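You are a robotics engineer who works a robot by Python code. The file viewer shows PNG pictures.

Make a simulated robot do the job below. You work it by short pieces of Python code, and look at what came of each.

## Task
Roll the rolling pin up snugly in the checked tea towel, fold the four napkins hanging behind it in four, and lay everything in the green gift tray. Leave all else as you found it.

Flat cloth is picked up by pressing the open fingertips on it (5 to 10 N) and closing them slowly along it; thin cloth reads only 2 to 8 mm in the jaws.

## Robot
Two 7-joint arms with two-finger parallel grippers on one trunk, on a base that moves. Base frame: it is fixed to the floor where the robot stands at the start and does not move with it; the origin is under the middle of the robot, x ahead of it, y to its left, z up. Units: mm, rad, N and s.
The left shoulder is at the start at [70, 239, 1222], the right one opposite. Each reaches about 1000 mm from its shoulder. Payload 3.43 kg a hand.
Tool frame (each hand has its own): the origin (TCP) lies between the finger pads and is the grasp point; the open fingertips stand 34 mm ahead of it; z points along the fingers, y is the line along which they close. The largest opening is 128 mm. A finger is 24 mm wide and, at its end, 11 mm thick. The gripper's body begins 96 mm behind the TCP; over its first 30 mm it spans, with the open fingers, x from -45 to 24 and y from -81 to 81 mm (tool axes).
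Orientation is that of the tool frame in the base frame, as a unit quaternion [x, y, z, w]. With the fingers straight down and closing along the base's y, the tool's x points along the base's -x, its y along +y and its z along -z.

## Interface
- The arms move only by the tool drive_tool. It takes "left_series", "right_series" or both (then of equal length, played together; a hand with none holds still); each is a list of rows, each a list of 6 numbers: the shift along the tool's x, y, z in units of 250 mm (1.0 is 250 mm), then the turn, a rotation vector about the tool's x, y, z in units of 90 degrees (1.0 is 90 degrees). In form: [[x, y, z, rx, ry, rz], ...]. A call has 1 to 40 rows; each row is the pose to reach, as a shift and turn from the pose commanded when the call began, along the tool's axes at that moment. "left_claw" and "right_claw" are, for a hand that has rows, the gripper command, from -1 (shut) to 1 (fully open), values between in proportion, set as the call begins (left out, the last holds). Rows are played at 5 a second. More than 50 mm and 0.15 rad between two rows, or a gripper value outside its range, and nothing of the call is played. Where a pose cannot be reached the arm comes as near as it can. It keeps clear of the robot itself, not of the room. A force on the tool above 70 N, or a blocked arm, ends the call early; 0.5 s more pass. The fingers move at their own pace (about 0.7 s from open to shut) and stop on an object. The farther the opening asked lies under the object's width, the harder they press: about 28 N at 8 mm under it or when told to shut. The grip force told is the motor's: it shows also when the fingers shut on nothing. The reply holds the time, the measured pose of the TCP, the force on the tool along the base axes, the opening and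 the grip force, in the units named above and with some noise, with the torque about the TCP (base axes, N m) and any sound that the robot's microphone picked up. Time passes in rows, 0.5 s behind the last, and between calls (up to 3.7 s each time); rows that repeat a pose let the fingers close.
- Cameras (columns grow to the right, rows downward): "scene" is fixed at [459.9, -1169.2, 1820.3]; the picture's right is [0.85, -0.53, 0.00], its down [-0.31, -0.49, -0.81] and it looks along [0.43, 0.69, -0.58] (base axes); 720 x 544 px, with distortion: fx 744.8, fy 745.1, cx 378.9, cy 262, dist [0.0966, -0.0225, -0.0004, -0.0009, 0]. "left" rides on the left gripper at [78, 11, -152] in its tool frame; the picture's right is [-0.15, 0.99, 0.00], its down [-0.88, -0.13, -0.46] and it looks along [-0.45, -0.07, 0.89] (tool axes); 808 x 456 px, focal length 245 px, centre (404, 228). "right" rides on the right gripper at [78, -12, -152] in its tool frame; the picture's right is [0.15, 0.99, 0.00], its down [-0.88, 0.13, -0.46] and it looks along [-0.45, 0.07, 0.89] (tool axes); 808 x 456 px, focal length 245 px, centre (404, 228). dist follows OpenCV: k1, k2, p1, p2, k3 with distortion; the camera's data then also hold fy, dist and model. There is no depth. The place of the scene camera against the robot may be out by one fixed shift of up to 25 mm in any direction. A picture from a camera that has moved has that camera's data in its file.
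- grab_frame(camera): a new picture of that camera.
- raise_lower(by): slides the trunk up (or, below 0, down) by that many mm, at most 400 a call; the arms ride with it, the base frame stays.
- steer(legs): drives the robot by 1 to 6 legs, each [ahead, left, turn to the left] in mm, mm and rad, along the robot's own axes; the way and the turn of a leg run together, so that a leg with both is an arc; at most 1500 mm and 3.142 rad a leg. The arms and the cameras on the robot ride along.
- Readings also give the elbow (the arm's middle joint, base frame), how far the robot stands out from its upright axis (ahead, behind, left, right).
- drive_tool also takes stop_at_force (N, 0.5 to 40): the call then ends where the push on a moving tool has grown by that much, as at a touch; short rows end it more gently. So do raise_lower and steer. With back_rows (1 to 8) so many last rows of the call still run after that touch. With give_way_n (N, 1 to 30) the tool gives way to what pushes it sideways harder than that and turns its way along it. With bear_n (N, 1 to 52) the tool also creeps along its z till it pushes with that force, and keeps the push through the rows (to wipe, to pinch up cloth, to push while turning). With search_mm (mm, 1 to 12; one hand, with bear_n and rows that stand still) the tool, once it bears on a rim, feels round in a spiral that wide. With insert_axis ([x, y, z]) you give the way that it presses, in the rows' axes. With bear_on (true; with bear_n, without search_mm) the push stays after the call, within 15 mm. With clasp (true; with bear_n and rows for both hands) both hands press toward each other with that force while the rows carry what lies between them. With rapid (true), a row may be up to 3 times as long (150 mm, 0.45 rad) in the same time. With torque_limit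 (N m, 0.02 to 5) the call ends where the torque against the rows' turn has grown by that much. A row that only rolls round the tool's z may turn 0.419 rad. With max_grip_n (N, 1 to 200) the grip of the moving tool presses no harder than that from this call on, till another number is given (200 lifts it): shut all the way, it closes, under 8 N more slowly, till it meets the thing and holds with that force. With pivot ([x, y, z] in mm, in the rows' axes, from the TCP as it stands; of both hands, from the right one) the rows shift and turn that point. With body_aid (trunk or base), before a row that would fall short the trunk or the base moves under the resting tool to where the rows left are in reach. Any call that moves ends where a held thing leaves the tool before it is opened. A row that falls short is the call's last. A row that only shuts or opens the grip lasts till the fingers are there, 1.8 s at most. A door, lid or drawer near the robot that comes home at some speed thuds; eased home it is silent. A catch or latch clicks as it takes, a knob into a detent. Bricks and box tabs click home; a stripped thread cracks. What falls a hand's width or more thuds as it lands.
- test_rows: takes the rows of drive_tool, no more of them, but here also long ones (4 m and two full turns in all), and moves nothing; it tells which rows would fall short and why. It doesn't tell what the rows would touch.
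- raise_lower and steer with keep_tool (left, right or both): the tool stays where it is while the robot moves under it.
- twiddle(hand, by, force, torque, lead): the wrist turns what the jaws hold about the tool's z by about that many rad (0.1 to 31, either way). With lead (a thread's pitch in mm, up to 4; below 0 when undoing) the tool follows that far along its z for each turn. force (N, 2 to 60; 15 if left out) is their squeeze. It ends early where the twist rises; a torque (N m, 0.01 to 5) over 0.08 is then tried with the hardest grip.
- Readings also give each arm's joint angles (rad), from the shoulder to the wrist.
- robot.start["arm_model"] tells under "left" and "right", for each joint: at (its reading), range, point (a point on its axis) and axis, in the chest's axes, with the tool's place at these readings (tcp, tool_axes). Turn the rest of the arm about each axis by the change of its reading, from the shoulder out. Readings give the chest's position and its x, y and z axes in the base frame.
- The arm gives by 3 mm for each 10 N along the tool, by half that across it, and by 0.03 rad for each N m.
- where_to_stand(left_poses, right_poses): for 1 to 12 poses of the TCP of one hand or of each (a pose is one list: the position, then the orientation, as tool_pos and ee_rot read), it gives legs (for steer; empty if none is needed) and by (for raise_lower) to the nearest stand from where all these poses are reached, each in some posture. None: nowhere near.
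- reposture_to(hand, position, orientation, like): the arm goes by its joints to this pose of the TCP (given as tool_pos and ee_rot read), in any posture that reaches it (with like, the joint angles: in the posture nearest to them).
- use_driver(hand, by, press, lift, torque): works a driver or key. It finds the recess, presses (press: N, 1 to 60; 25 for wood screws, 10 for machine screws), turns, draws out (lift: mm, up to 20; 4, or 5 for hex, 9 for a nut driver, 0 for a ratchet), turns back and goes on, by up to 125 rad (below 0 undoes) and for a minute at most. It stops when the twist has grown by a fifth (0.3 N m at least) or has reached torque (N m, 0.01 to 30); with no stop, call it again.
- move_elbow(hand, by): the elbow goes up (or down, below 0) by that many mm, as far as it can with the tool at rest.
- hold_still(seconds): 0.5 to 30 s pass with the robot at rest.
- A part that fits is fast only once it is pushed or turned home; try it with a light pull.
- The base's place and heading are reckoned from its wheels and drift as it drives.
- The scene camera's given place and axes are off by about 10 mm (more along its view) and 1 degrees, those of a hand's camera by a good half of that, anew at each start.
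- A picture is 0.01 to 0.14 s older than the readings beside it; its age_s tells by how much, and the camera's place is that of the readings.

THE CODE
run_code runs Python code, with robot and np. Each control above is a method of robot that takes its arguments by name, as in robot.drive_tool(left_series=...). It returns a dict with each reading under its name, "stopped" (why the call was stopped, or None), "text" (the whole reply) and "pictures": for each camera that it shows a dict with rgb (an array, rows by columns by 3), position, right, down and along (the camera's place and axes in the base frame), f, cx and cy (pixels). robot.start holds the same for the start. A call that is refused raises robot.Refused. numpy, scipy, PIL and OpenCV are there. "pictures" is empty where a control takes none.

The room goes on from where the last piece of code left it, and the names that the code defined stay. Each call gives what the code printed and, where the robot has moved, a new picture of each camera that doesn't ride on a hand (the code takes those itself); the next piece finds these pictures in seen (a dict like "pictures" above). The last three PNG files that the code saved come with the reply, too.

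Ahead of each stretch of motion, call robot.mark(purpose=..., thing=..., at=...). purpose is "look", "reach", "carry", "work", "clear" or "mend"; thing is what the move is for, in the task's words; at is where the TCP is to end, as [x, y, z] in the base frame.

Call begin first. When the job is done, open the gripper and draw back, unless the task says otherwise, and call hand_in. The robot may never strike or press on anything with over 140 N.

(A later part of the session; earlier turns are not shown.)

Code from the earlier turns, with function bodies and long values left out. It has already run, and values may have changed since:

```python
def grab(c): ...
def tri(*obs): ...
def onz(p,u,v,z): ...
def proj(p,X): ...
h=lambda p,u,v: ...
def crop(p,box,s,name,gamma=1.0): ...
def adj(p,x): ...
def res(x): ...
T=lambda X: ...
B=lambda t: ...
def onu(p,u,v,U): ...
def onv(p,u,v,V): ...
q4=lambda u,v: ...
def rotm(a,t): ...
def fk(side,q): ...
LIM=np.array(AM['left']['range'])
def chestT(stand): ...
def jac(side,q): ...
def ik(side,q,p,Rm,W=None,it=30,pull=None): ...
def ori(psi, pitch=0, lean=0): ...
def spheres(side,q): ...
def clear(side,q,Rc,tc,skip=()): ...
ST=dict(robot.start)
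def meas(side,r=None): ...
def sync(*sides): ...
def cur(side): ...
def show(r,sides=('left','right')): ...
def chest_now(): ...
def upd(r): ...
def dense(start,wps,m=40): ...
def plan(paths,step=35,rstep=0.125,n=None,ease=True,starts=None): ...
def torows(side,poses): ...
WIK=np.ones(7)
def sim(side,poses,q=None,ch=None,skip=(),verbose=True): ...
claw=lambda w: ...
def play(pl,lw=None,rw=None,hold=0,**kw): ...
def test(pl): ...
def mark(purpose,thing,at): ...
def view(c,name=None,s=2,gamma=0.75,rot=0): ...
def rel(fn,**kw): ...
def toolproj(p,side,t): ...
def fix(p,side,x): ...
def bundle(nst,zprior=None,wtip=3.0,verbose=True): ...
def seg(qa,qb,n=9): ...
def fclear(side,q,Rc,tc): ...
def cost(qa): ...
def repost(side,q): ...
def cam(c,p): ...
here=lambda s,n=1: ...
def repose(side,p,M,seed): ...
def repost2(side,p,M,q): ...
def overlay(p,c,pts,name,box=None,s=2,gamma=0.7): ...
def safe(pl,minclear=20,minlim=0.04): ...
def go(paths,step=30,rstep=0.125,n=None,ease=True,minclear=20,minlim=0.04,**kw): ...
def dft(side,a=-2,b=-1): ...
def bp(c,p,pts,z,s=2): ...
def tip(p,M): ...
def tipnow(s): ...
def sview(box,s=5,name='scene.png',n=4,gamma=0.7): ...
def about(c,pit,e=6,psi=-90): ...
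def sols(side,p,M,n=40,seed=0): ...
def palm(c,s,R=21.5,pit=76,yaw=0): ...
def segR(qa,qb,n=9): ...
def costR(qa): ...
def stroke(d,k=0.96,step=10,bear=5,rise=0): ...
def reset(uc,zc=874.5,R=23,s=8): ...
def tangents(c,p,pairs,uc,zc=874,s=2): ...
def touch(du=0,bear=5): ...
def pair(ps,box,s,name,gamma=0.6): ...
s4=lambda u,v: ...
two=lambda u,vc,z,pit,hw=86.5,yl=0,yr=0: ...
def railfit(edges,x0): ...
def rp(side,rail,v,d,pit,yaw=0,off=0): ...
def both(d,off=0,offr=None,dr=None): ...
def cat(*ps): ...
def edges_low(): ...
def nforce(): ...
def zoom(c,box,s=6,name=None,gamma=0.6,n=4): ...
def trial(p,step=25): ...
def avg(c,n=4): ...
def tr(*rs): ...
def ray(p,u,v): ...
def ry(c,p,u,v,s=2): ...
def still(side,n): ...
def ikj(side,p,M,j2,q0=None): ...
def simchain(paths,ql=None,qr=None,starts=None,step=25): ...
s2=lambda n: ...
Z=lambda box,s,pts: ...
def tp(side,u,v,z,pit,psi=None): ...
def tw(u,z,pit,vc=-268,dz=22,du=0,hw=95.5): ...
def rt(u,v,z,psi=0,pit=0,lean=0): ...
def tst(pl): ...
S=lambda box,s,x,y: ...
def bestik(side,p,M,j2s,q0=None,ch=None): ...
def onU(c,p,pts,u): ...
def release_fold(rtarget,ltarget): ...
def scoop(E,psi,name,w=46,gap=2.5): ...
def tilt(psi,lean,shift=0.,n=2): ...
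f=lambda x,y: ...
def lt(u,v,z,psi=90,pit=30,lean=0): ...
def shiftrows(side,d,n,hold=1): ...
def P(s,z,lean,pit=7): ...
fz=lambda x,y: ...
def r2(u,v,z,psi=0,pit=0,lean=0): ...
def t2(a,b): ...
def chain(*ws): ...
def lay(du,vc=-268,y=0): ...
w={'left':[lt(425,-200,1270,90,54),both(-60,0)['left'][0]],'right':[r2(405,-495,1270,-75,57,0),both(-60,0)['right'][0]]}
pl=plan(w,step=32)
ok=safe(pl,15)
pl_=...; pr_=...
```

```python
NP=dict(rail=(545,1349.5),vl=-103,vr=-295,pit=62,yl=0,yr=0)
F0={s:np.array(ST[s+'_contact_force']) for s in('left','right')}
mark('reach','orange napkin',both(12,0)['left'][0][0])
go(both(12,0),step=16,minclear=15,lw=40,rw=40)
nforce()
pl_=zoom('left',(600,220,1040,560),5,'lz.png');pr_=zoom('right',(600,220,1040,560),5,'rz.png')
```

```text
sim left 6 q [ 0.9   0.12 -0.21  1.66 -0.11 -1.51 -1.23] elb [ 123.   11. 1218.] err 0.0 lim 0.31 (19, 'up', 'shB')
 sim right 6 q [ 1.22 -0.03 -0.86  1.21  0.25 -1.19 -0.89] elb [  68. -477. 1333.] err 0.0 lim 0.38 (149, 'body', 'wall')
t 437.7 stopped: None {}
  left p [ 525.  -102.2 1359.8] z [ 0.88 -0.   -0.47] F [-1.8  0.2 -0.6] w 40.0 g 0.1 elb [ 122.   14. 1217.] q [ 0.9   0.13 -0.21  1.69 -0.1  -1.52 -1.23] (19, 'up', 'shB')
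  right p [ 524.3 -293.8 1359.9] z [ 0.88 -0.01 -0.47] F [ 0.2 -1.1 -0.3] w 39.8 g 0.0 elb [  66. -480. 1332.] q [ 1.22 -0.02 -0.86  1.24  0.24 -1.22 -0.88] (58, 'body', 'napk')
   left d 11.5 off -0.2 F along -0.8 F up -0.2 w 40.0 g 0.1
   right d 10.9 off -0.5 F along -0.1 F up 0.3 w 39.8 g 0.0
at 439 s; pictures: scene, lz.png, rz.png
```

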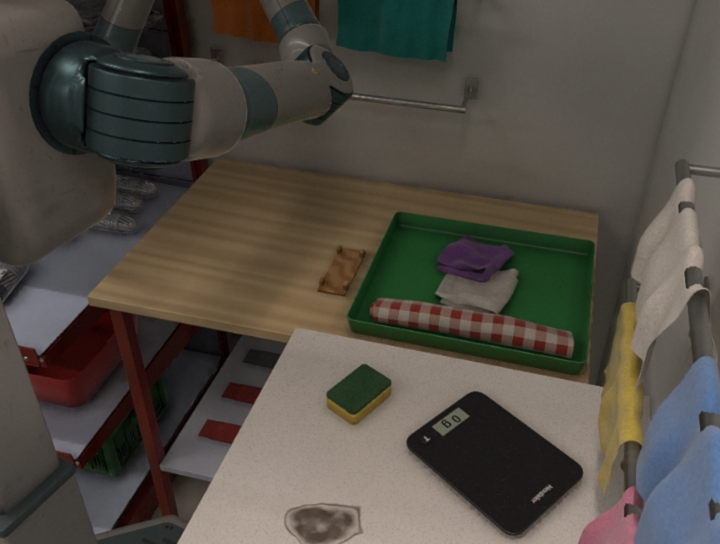

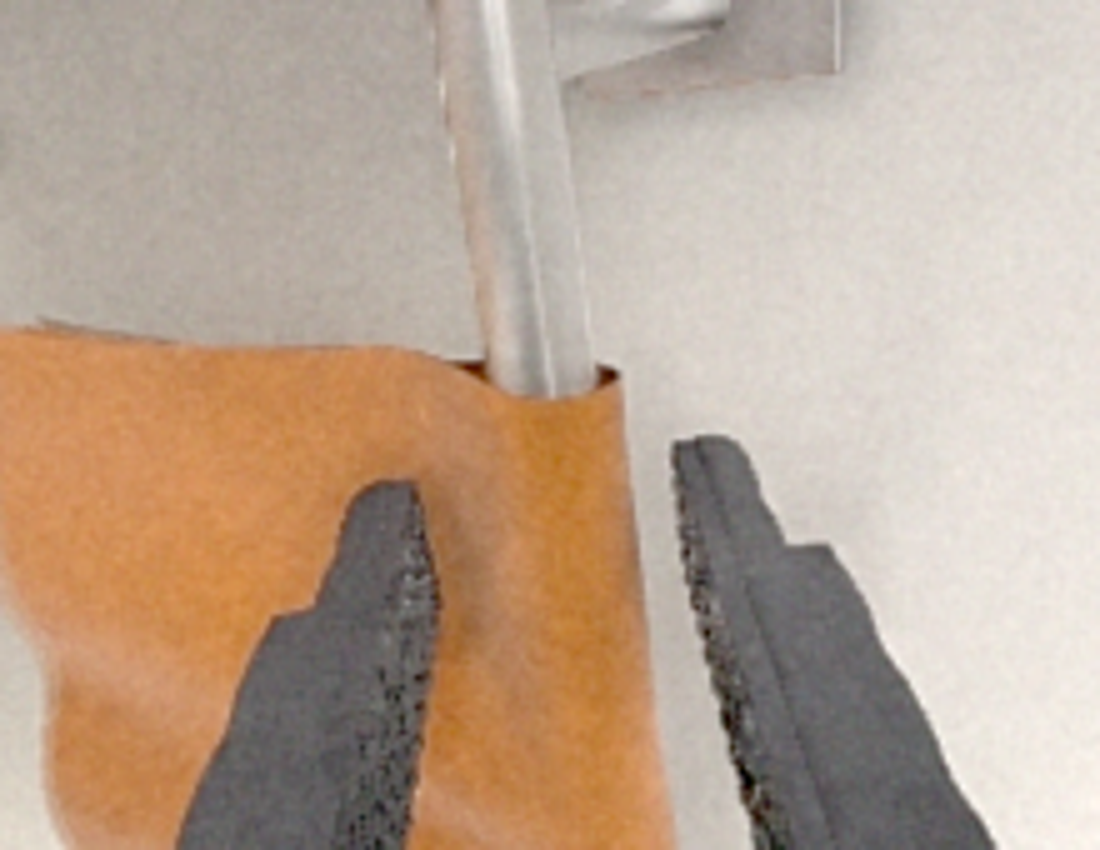

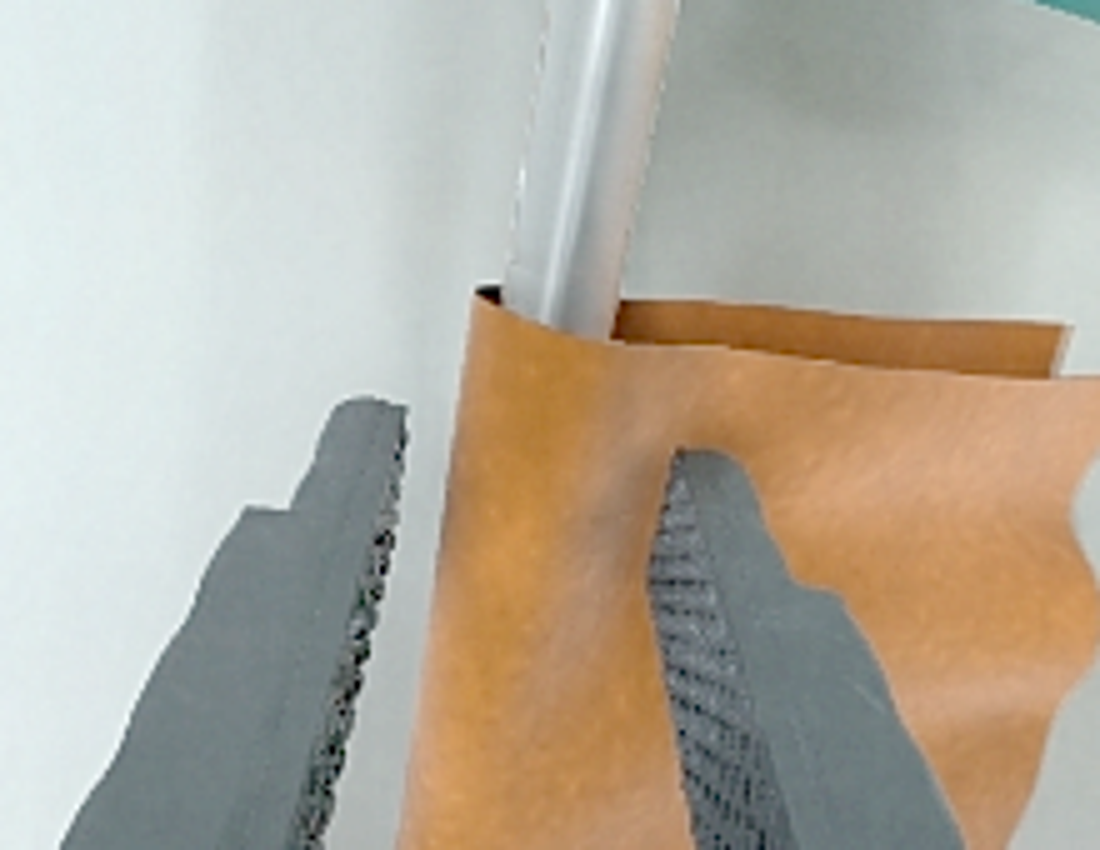

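```python
mark('work','orange napkin',both(-15,0)['left'][0][0])
play(s2(4),lw=0,rw=0,max_grip_n=9);nforce()
play(plan(both(-15,0),step=2,ease=False),hold=2,lw=0,rw=0,max_grip_n=9);nforce()
pl_=zoom('left',(600,220,1040,560),5,'lz.png');pr_=zoom('right',(600,220,1040,560),5,'rz.png')
```

```text
t 441.9 stopped: None {}
  left p [ 525.7 -102.4 1361.5] z [ 0.89 -0.01 -0.46] F [ 2.4 -0.   3.7] w 18.2 g 7.7 elb [ 121.   15. 1217.] q [ 0.9   0.13 -0.21  1.69 -0.1  -1.52 -1.23] (19, 'up', 'shB')
  right p [ 525.  -294.  1361.1] z [ 0.89 -0.   -0.46] F [ 0.4 -1.3  2.6] w 18.2 g 7.5 elb [  66. -480. 1332.] q [ 1.22 -0.02 -0.86  1.24  0.23 -1.21 -0.88] (58, 'body', 'napk')
   left d 11.3 off 1.8 F along 1.0 F up 5.6 w 18.2 g 7.7
   right d 10.9 off 1.1 F along -1.3 F up 2.9 w 18.2 g 7.5
t 445.2 stopped: None {}
  left p [ 501.1 -102.8 1372.6] z [ 0.88 -0.   -0.47] F [-1.4  0.3 -1.1] w 10.9 g 8.3 elb [ 120.   14. 1216.] q [ 0.89  0.13 -0.22  1.77 -0.11 -1.61 -1.23] (19, 'up', 'shB')
  right p [ 500.8 -293.9 1371.9] z [ 0.88 -0.   -0.47] F [-0.  -0.5 -0.9] w 2.3 g 8.8 elb [  63. -491. 1326.] q [ 1.21  0.   -0.86  1.36  0.24 -1.3  -0.87] (84, 'body', 'napk')
   left d -15.6 off -0.2 F along -0.1 F up -0.4 w 10.9 g 8.3
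   right d -15.5 off -0.9 F along -0.1 F up -0.4 w 2.3 g 8.8
at 446 s; pictures: scene, lz.png, rz.png
```

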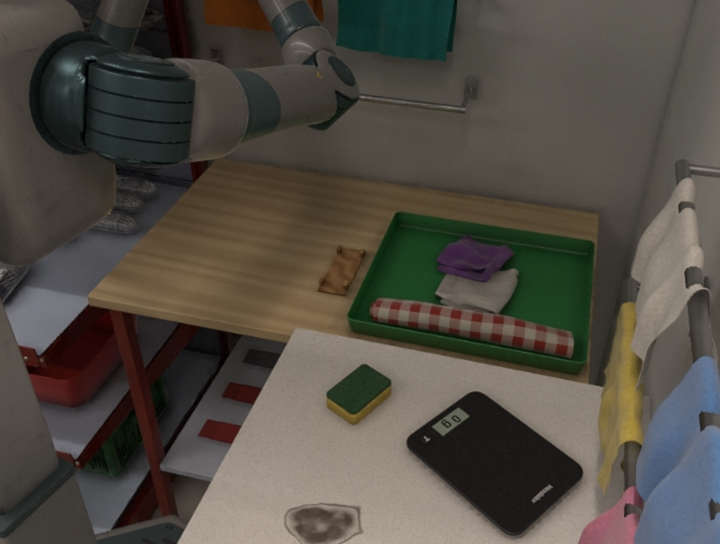

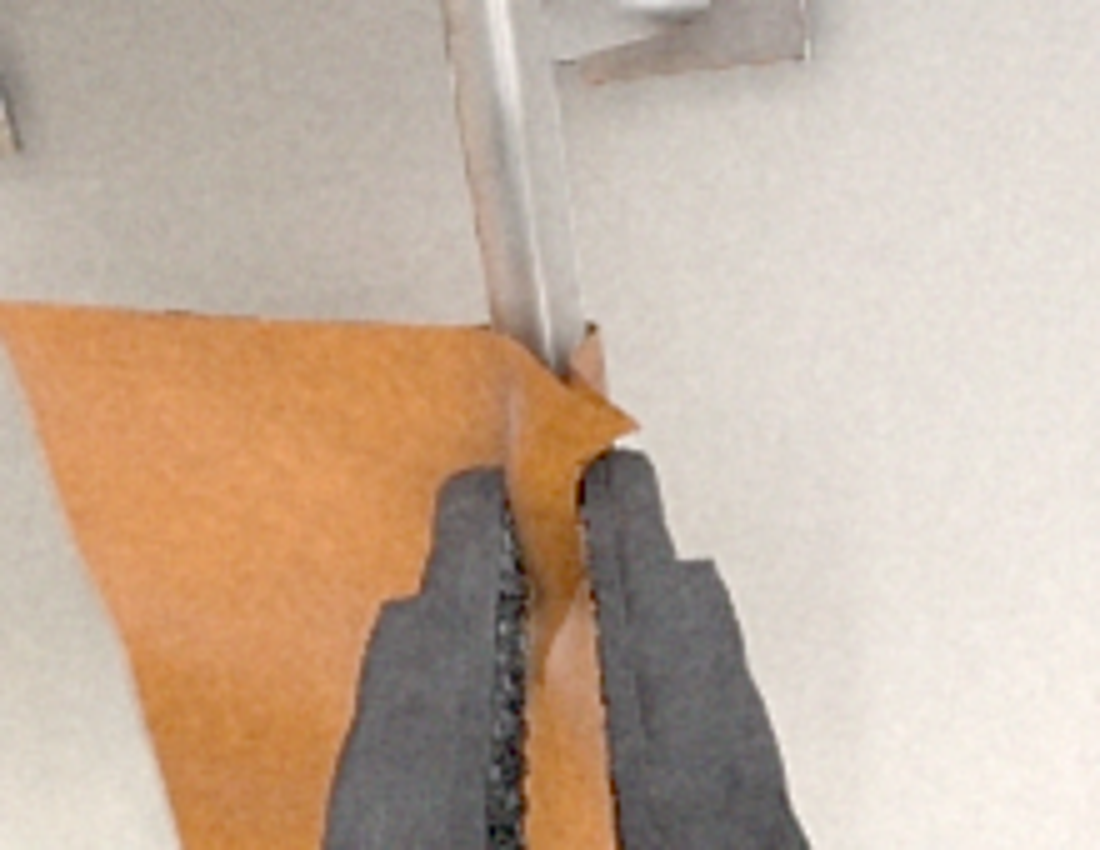

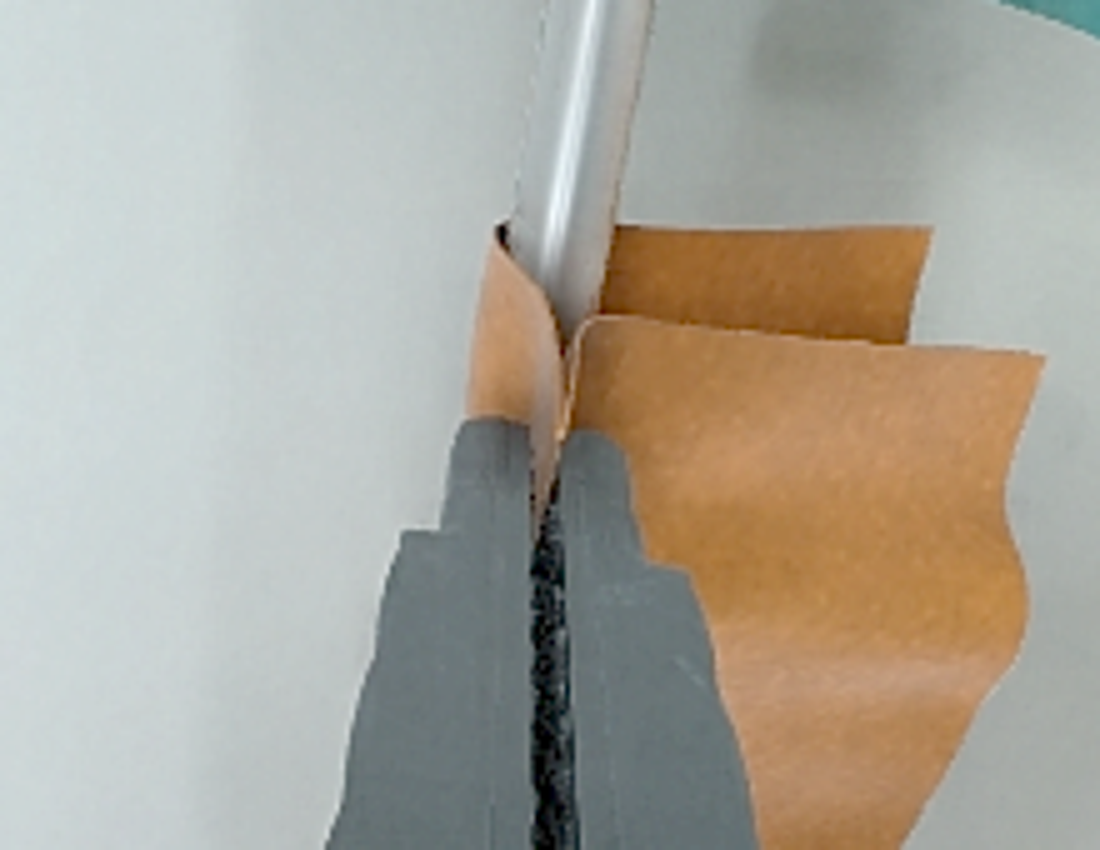

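```python
mark('carry','orange napkin',both(-45,0)['left'][0][0])
pl=plan(both(-45,0),step=8);
for s in pl: pl[s]=[cur(s)]*2+list(pl[s])
if safe(pl,15): play(pl,lw=0,rw=0,max_grip_n=16)
nforce()
pl_=zoom('left',(560,220,1040,600),5,'lz.png');pr_=zoom('right',(600,220,1080,600),5,'rz.png')
```

```text
sim left 7 q [ 0.89  0.12 -0.22  1.84 -0.12 -1.68 -1.23] elb [ 121.   12. 1215.] err 0.0 lim 0.33 (19, 'up', 'shB')
 sim right 7 q [ 1.2   0.03 -0.85  1.45  0.25 -1.36 -0.86] elb [  61. -500. 1324.] err 0.0 lim 0.41 (172, 'body', 'wall')
t 448.2 stopped: None {}
  left p [ 475.2 -102.5 1386.4] z [ 0.88 -0.   -0.47] F [-1.8  0.1 -1. ] w 9.8 g 14.6 elb [ 119.   10. 1214.] q [ 0.89  0.12 -0.21  1.86 -0.12 -1.7  -1.25] (21, 'up', 'shB')
  right p [ 474.8 -294.1 1386.4] z [ 0.88 -0.01 -0.47] F [ 0.5 -1.  -1. ] w 2.2 g 16.5 elb [  60. -500. 1324.] q [ 1.2   0.03 -0.85  1.47  0.25 -1.39 -0.85] (114, 'body', 'napk')
   left d -45.0 off -0.3 F along -0.5 F up -0.5 w 9.8 g 14.6
   right d -45.3 off -0.4 F along 0.5 F up -0.2 w 2.2 g 16.5
at 449 s; pictures: scene, lz.png, rz.png
```

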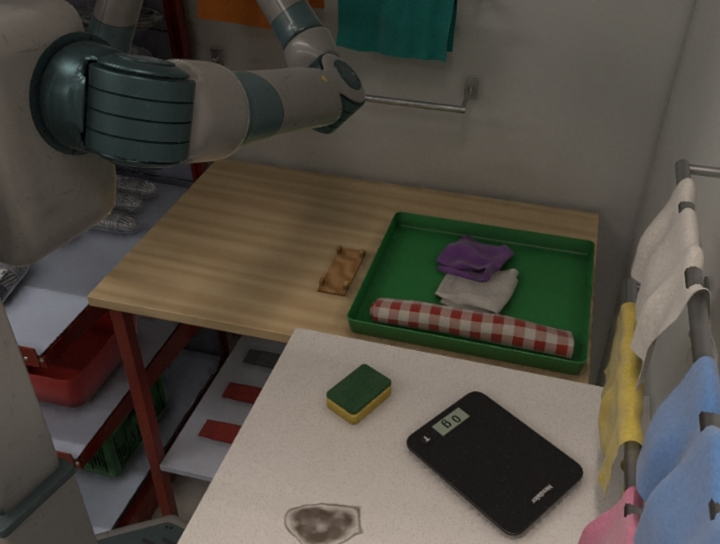

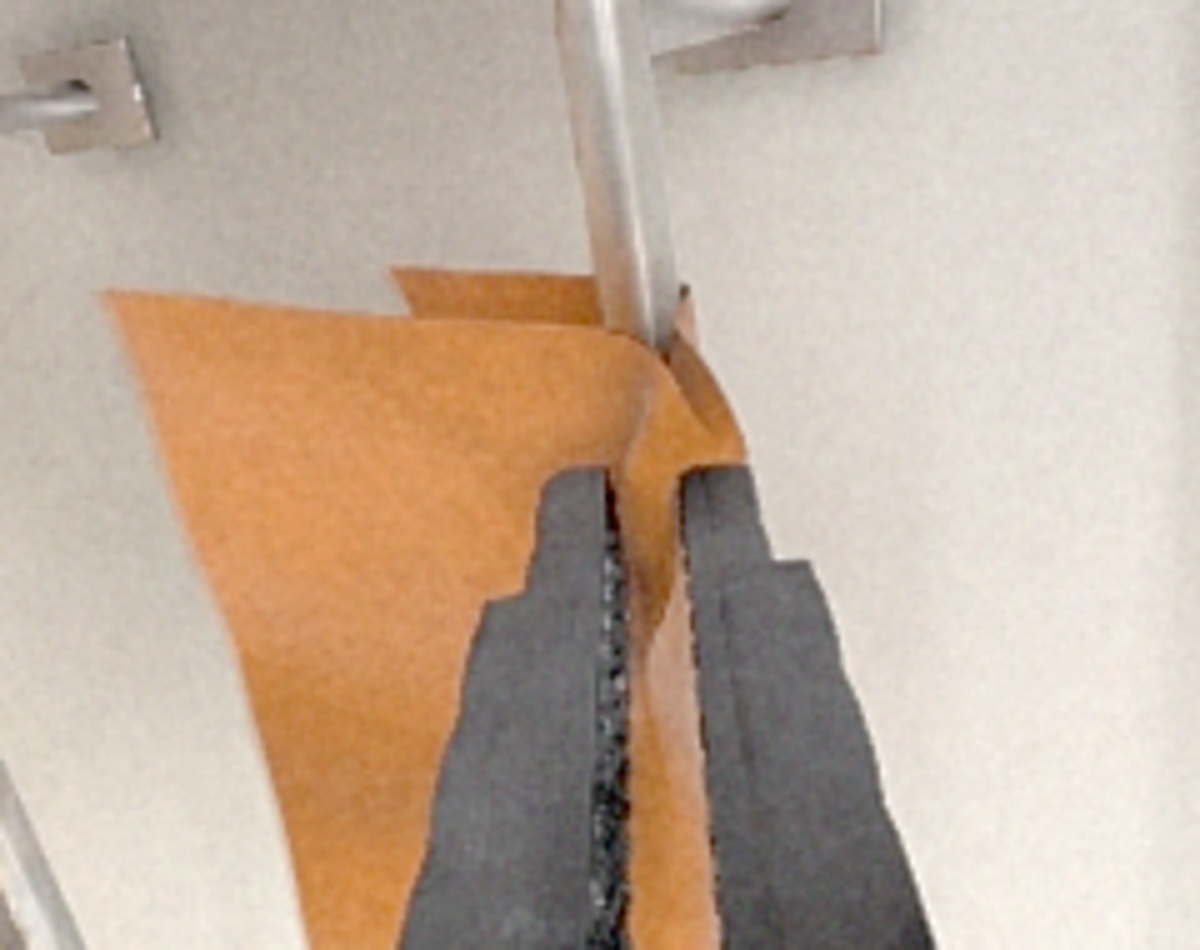

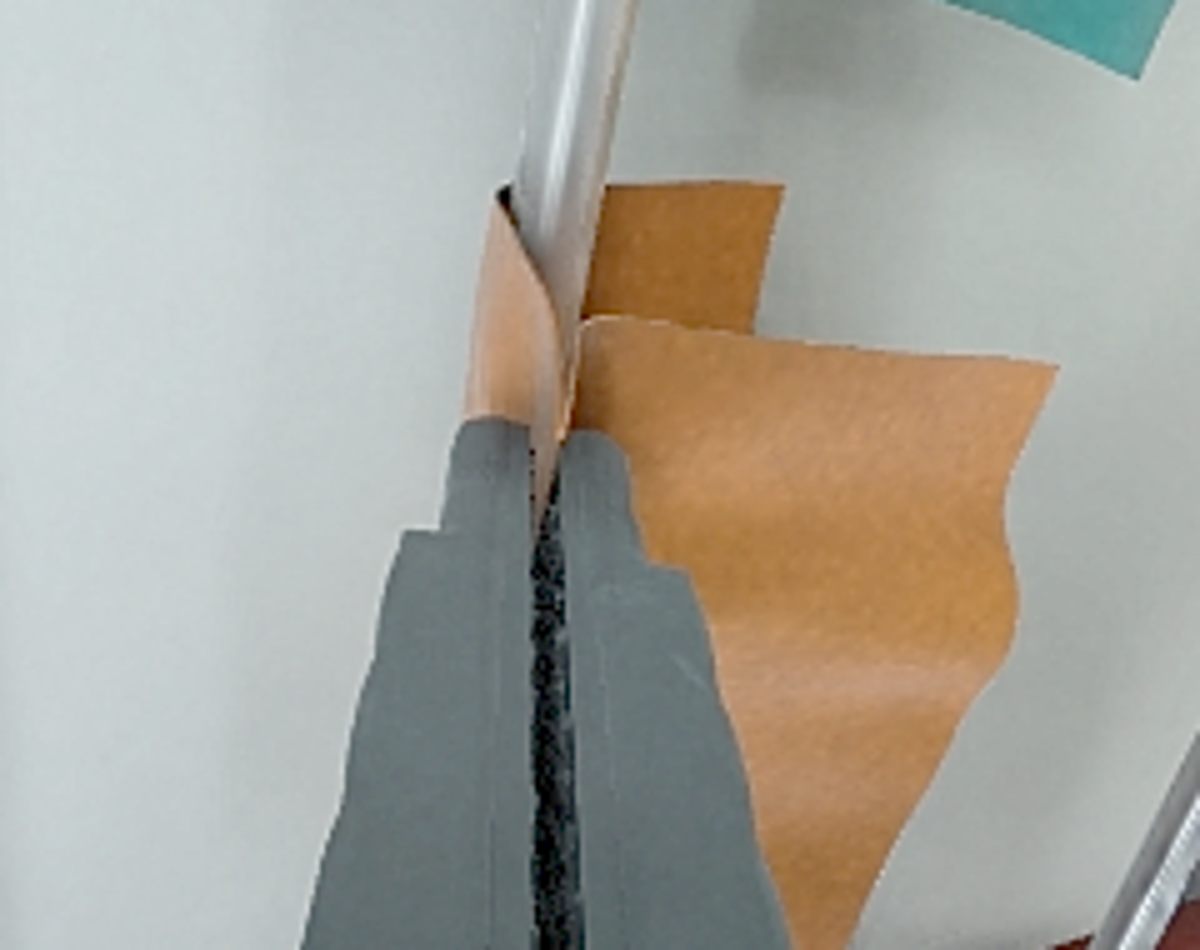

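```python
def simpath(w,step=30,every=2,q0=None):
    pl=plan(w,step=step)
    for s in pl:
        q=np.array(ST[s+'_joint angles']);Rc,tc=chest_now();rows=[]
        for i,(p,M) in enumerate(pl[s]):
            q,e,a=ik(s,q,Rc.T@(p-tc),Rc.T@M,WIK);c=clear(s,q,Rc,tc,('napk',))
            if (i%every==0 or i==len(pl[s])-1) and (s=='left' or i==len(pl[s])-1 or e>1):print(s,i,p.round(0),q.round(2),(Rc@fk(s,q)[2][3]+tc).round(0),round(e+200*a,1),c)
    return pl
w=chain(two(430,-215,1378,64,96),two(385,-255,1320,60,96),two(372,-285,1200,53,96),*lay(0,-275))
pl=simpath(w,step=30)
print(len(pl['left']))
print(tst({s:pl[s][:40] for s in pl}))
```

```text
left 0 [ 461. -106. 1388.] [ 0.88  0.11 -0.22  1.89 -0.14 -1.71 -1.24] [ 117.    7. 1209.] 0.0 (25, 'up', 'shB')
left 2 [ 402. -118. 1393.] [ 0.83  0.09 -0.27  2.07 -0.2  -1.83 -1.23] [ 103.   -1. 1191.] 0.0 (19, 'up', 'shA')
left 4 [ 369. -147. 1354.] [ 0.76  0.04 -0.34  2.12 -0.26 -1.88 -1.19] [  78.  -18. 1166.] 0.0 (13, 'up', 'shA')
left 6 [ 352. -168. 1303.] [ 0.67  0.02 -0.39  2.11 -0.3  -1.86 -1.15] [  49.  -24. 1140.] 0.0 (9, 'up', 'shA')
left 8 [ 347. -183. 1245.] [ 0.58  0.   -0.41  2.06 -0.32 -1.8  -1.11] [  20.  -23. 1116.] 0.0 (6, 'up', 'shA')
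left 10 [ 339. -187. 1187.] [ 0.49  0.01 -0.43  2.03 -0.32 -1.72 -1.06] [ -11.  -14. 1094.] 0.0 (-3, 'up', 'shA')
left 12 [ 328. -184. 1128.] [ 0.4   0.03 -0.44  1.99 -0.32 -1.63 -1.02] [ -43.    2. 1074.] 0.0 (-4, 'up', 'shA')
left 14 [ 318. -181. 1069.] [ 0.32  0.05 -0.44  1.93 -0.32 -1.53 -0.97] [ -73.   16. 1059.] 0.0 (15, 'up', 'shA')
left 16 [ 295. -179. 1021.] [ 0.23  0.06 -0.46  1.9  -0.34 -1.46 -0.93] [-104.   27. 1047.] 0.0 (30, 'fore', 'shA')
left 18 [ 239. -179. 1000.] [ 0.12  0.06 -0.5   1.99 -0.4  -1.46 -0.9 ] [-153.   37. 1035.] 0.0 (57, 'fore', 'shA')
left 20 [ 184. -179.  977.] [-0.01  0.06 -0.56  2.05 -0.49 -1.43 -0.85] [-205.   49. 1029.] 0.0 (88, 'fore', 'shA')
left 22 [ 132. -179.  947.] [-0.12  0.07 -0.61  2.06 -0.57 -1.38 -0.79] [-253.   63. 1029.] 0.0 (106, 'body', 'table')
left 24 [  84. -179.  911.] [-0.23  0.08 -0.65  2.03 -0.66 -1.29 -0.7 ] [-297.   76. 1034.] 0.0 (77, 'body', 'table')
left 26 [  46. -179.  887.] [-0.3   0.08 -0.68  2.   -0.73 -1.23 -0.62] [-329.   85. 1041.] 0.0 (75, 'body', 'table')
right 26 [  46. -371.  887.] [ 0.1   0.56 -1.08  2.05 -0.3  -1.14 -0.52] [-333. -631. 1084.] 0.0 (65, 'cam', 'counter')
27
every row is in reach
at 449 s; pictures: scene
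```

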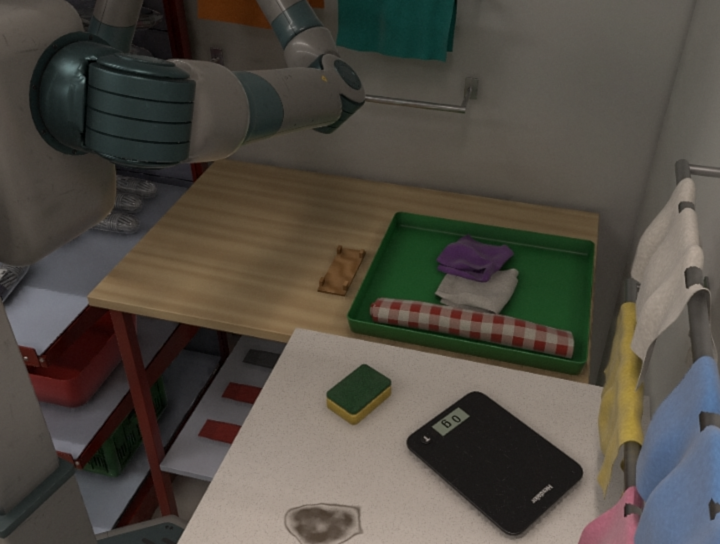

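```python
w=chain(two(432,-218,1378,63,96),two(398,-290,1335,58,96),two(380,-340,1235,52,96),two(362,-335,1130,48,96),two(345,-295,1050,46,96),*lay(0,-272))
pl=simpath(w,step=30)
print(len(pl['left']))
print(tst({s:pl[s][:40] for s in pl}))
```

```text
left 0 [ 461. -107. 1388.] [ 0.88  0.11 -0.22  1.88 -0.14 -1.71 -1.24] [ 117.    7. 1209.] 0.0 (24, 'up', 'shB')
left 2 [ 404. -121. 1393.] [ 0.84  0.08 -0.27  2.05 -0.19 -1.84 -1.23] [ 106.   -5. 1196.] 0.0 (24, 'up', 'shA')
left 4 [ 381. -168. 1368.] [ 0.82  0.01 -0.35  2.04 -0.27 -1.89 -1.19] [  92.  -36. 1187.] 0.0 (40, 'up', 'shA')
left 6 [ 365. -206. 1330.] [ 0.77 -0.05 -0.41  2.01 -0.32 -1.9  -1.14] [  72.  -58. 1171.] 0.0 (51, 'up', 'shA')
left 8 [ 357. -233. 1278.] [ 0.7  -0.08 -0.45  1.95 -0.35 -1.85 -1.08] [  46.  -67. 1150.] 0.0 (53, 'up', 'shA')
left 10 [ 348. -242. 1223.] [ 0.61 -0.08 -0.48  1.92 -0.36 -1.79 -1.04] [  19.  -63. 1126.] 0.0 (45, 'up', 'shA')
left 12 [ 339. -240. 1165.] [ 0.52 -0.06 -0.49  1.89 -0.35 -1.71 -1.  ] [  -9.  -48. 1102.] 0.0 (31, 'up', 'shA')
left 14 [ 328. -218. 1112.] [ 0.43 -0.01 -0.48  1.9  -0.33 -1.63 -0.97] [ -38.  -20. 1079.] 0.0 (11, 'up', 'shA')
left 16 [ 318. -192. 1060.] [ 0.33  0.04 -0.46  1.89 -0.31 -1.54 -0.95] [ -68.   12. 1062.] 0.0 (11, 'up', 'shA')
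left 18 [ 291. -176. 1019.] [ 0.23  0.08 -0.47  1.92 -0.33 -1.47 -0.91] [-104.   35. 1047.] 0.0 (26, 'fore', 'shA')
left 20 [ 235. -176.  999.] [ 0.12  0.08 -0.52  2.   -0.4  -1.47 -0.88] [-152.   45. 1035.] 0.0 (53, 'fore', 'shA')
left 22 [ 181. -176.  976.] [-0.    0.08 -0.57  2.06 -0.48 -1.44 -0.83] [-202.   58. 1029.] 0.0 (84, 'fore', 'shA')
left 24 [ 131. -176.  946.] [-0.12  0.09 -0.62  2.07 -0.56 -1.38 -0.77] [-249.   70. 1029.] 0.0 (105, 'body', 'table')
left 26 [  84. -176.  911.] [-0.22  0.1  -0.66  2.04 -0.65 -1.31 -0.68] [-292.   83. 1034.] 0.0 (77, 'body', 'table')
left 28 [  46. -176.  887.] [-0.29  0.1  -0.7   2.01 -0.73 -1.25 -0.61] [-323.   92. 1040.] 0.0 (75, 'body', 'table')
right 28 [  46. -368.  887.] [ 0.08  0.54 -1.05  2.05 -0.31 -1.14 -0.55] [-339. -622. 1079.] 0.0 (65, 'cam', 'counter')
29
every row is in reach
at 449 s; pictures: scene
```

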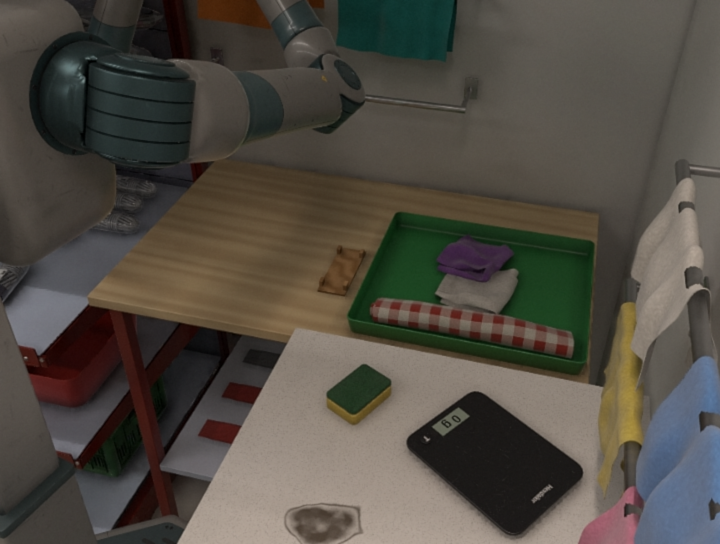

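```python
w=chain(two(432,-214,1378,63,96),two(398,-285,1338,58,96),two(380,-340,1235,52,96),two(358,-340,1110,48,96))
mark('carry','orange napkin',w['left'][-1][0])
go(w,step=24,minclear=18,lw=0,rw=0,max_grip_n=16)
pl_=view('left');pr_=view('right')
```

```text
sim left 18 q [ 0.47 -0.06 -0.5   1.87 -0.37 -1.65 -0.96] elb [ -26.  -42. 1091.] err 0.0 lim 0.09 (24, 'up', 'shB')
 sim right 18 q [ 0.74  0.42 -0.83  1.83  0.32 -1.33 -0.88] elb [ -93. -633. 1177.] err 0.0 lim 0.43 (203, 'up', 'rwall')
t 454.1 stopped: None {}
  left p [ 332.  -243.8 1133.6] z [ 0.74 -0.   -0.67] F [-1.1 -0.3 -0.8] w 10.0 g 15.3 elb [ -29.  -41. 1090.] q [ 0.47 -0.05 -0.5   1.89 -0.36 -1.66 -0.97] (28, 'up', 'shA')
  right p [ 332.1 -436.  1133. ] z [ 0.74 -0.   -0.67] F [ 0.1 -1.6 -0.4] w 2.2 g 16.5 elb [ -94. -634. 1177.] q [ 0.74  0.42 -0.84  1.84  0.32 -1.35 -0.87] (185, 'body', 'napk')
at 454 s; pictures: scene, left.png, right.png
```

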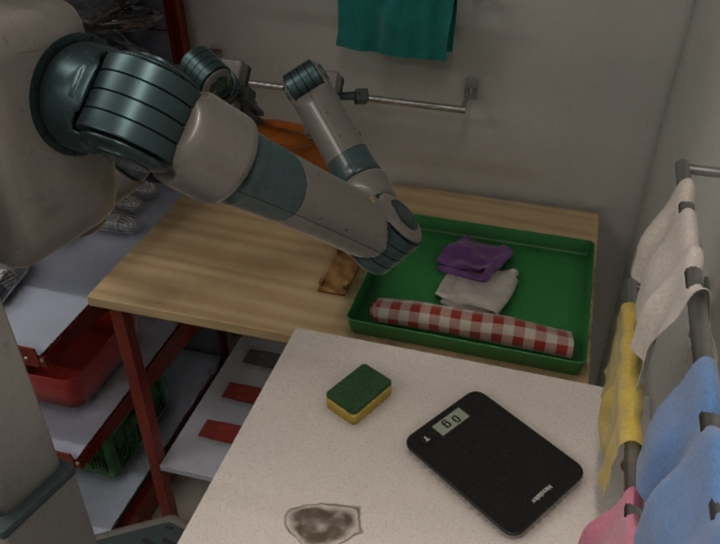

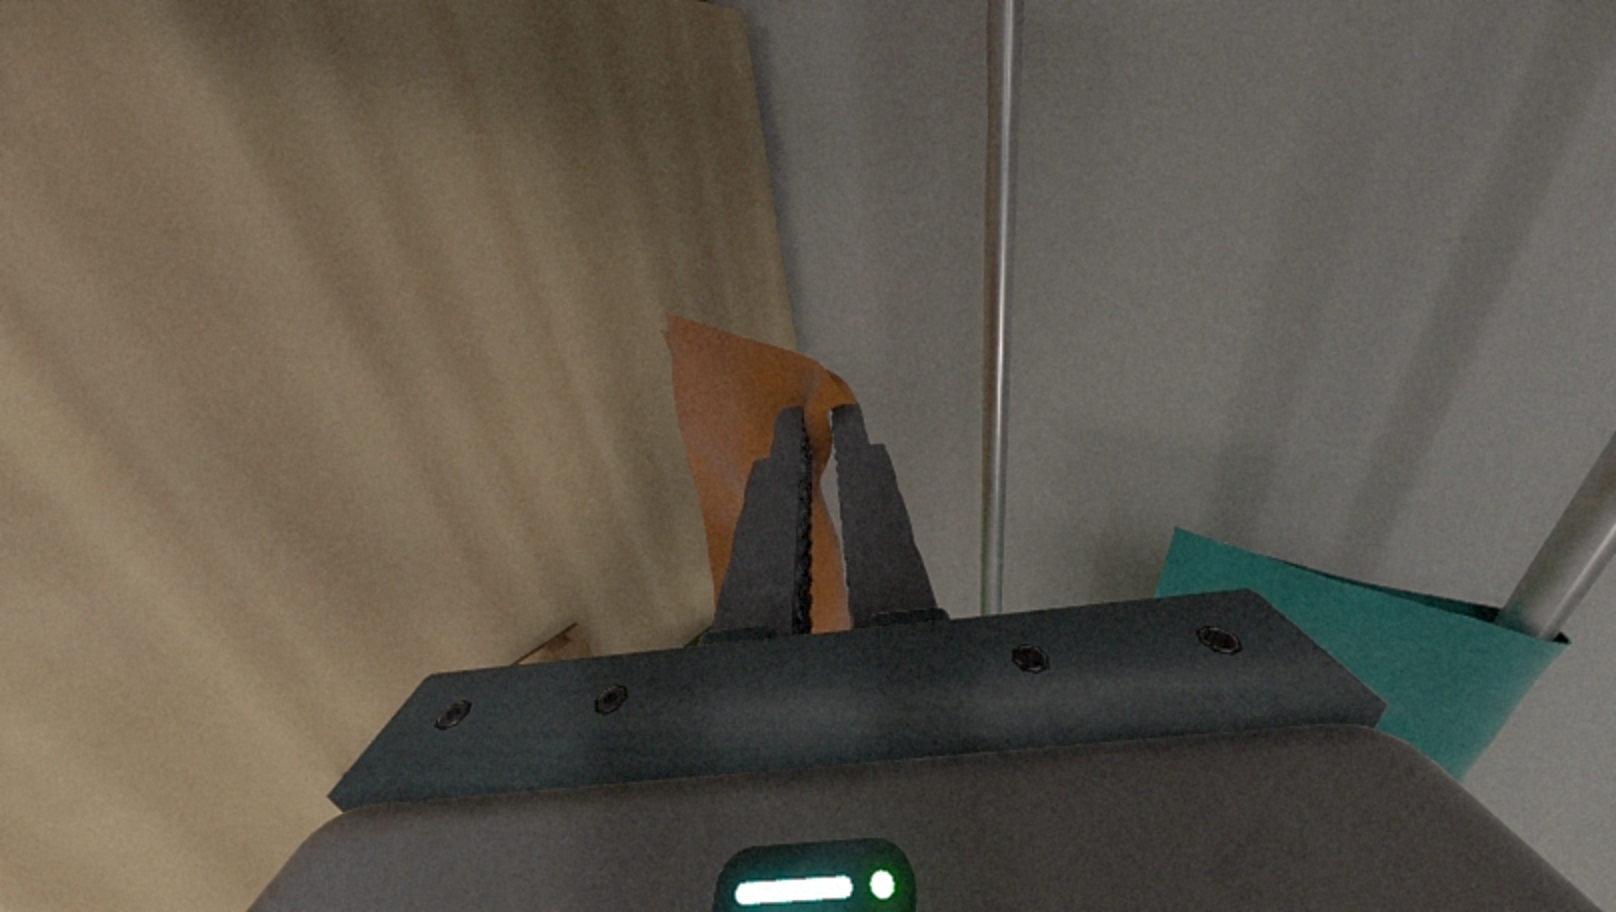

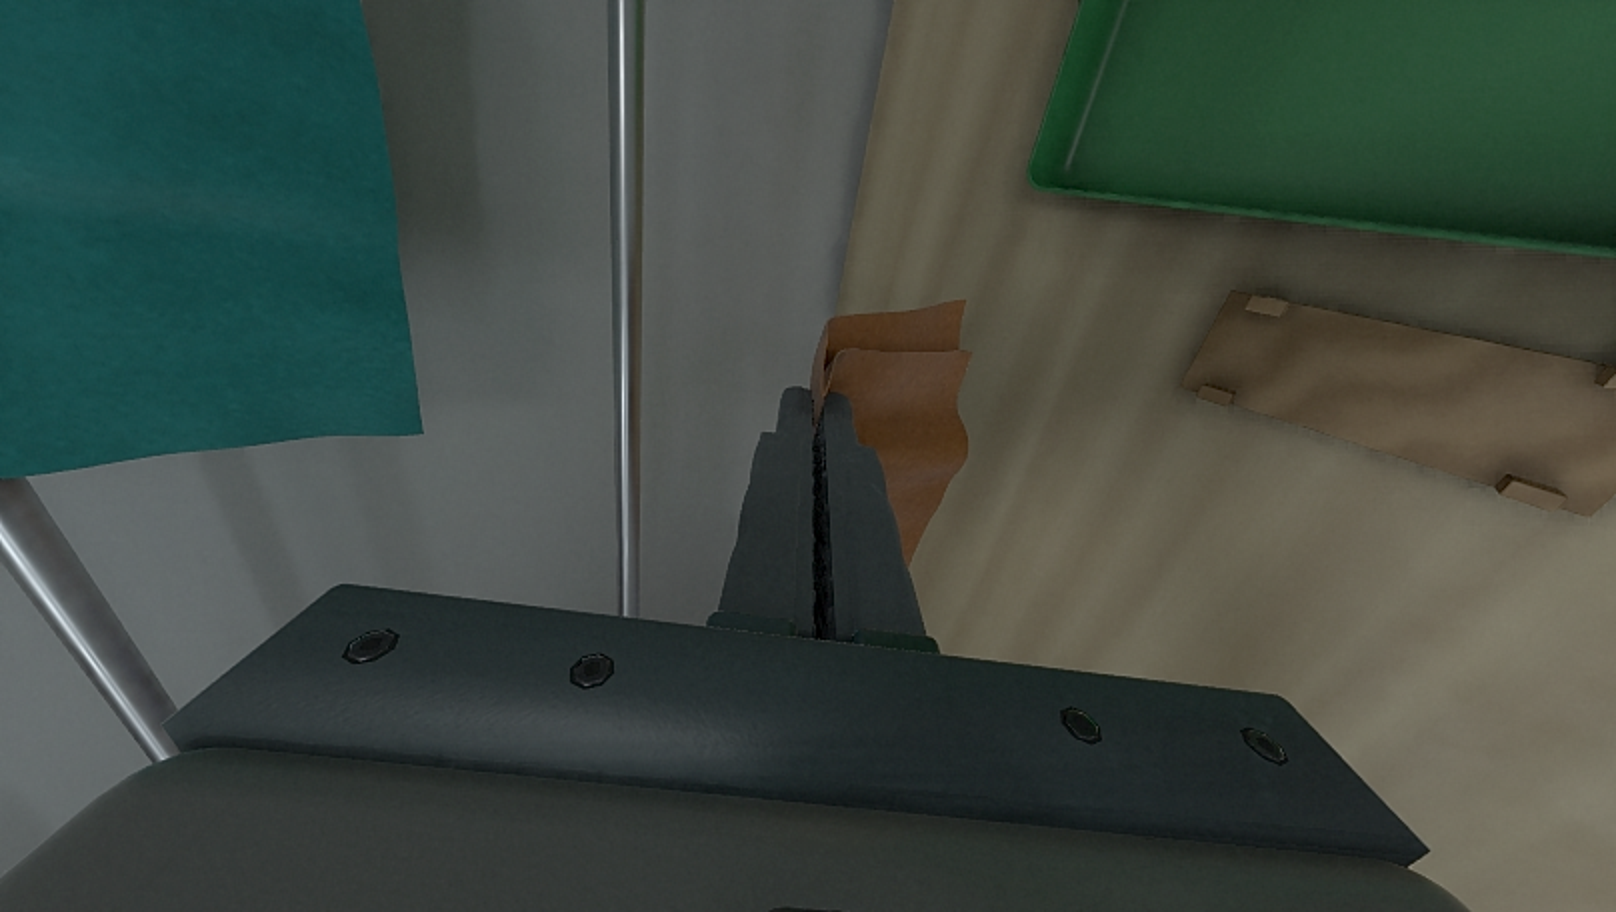

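```python
L=lay(0,-268);L[0]=two(325,-272,1003,46,96)
w=chain(two(342,-318,1045,46,96),*L)
pl=simpath(w,step=22,every=1) if False else plan(w,step=22)
mark('work','orange napkin',w['left'][-1][0])
go(w,step=22,minclear=18,lw=0,rw=0,max_grip_n=16)
pl_=view('left');pr_=view('right')
```

```text
sim left 21 q [-0.29  0.11 -0.69  2.01 -0.72 -1.24 -0.61] elb [-324.   96. 1041.] err 0.0 lim 0.35 (19, 'up', 'shA')
 sim right 21 q [ 0.08  0.53 -1.05  2.04 -0.31 -1.14 -0.55] elb [-339. -619. 1077.] err 0.0 lim 0.47 (66, 'cam', 'counter')
t 458.9 stopped: None {}
  left p [  46.  -171.9  888.1] z [ 0.7  -0.   -0.72] F [-1.   0.4 -0.8] w 10.1 g 15.6 elb [-324.   98. 1041.] q [-0.3   0.12 -0.7   2.02 -0.72 -1.25 -0.61] (79, 'body', 'table')
  right p [  46.  -364.8  887.7] z [ 0.69 -0.   -0.72] F [ 0.4 -0.8 -0.4] w 2.2 g 16.4 elb [-342. -617. 1075.] q [ 0.07  0.53 -1.04  2.05 -0.31 -1.15 -0.57] (70, 'cam', 'counter')
at 459 s; pictures: scene, left.png, right.png
```

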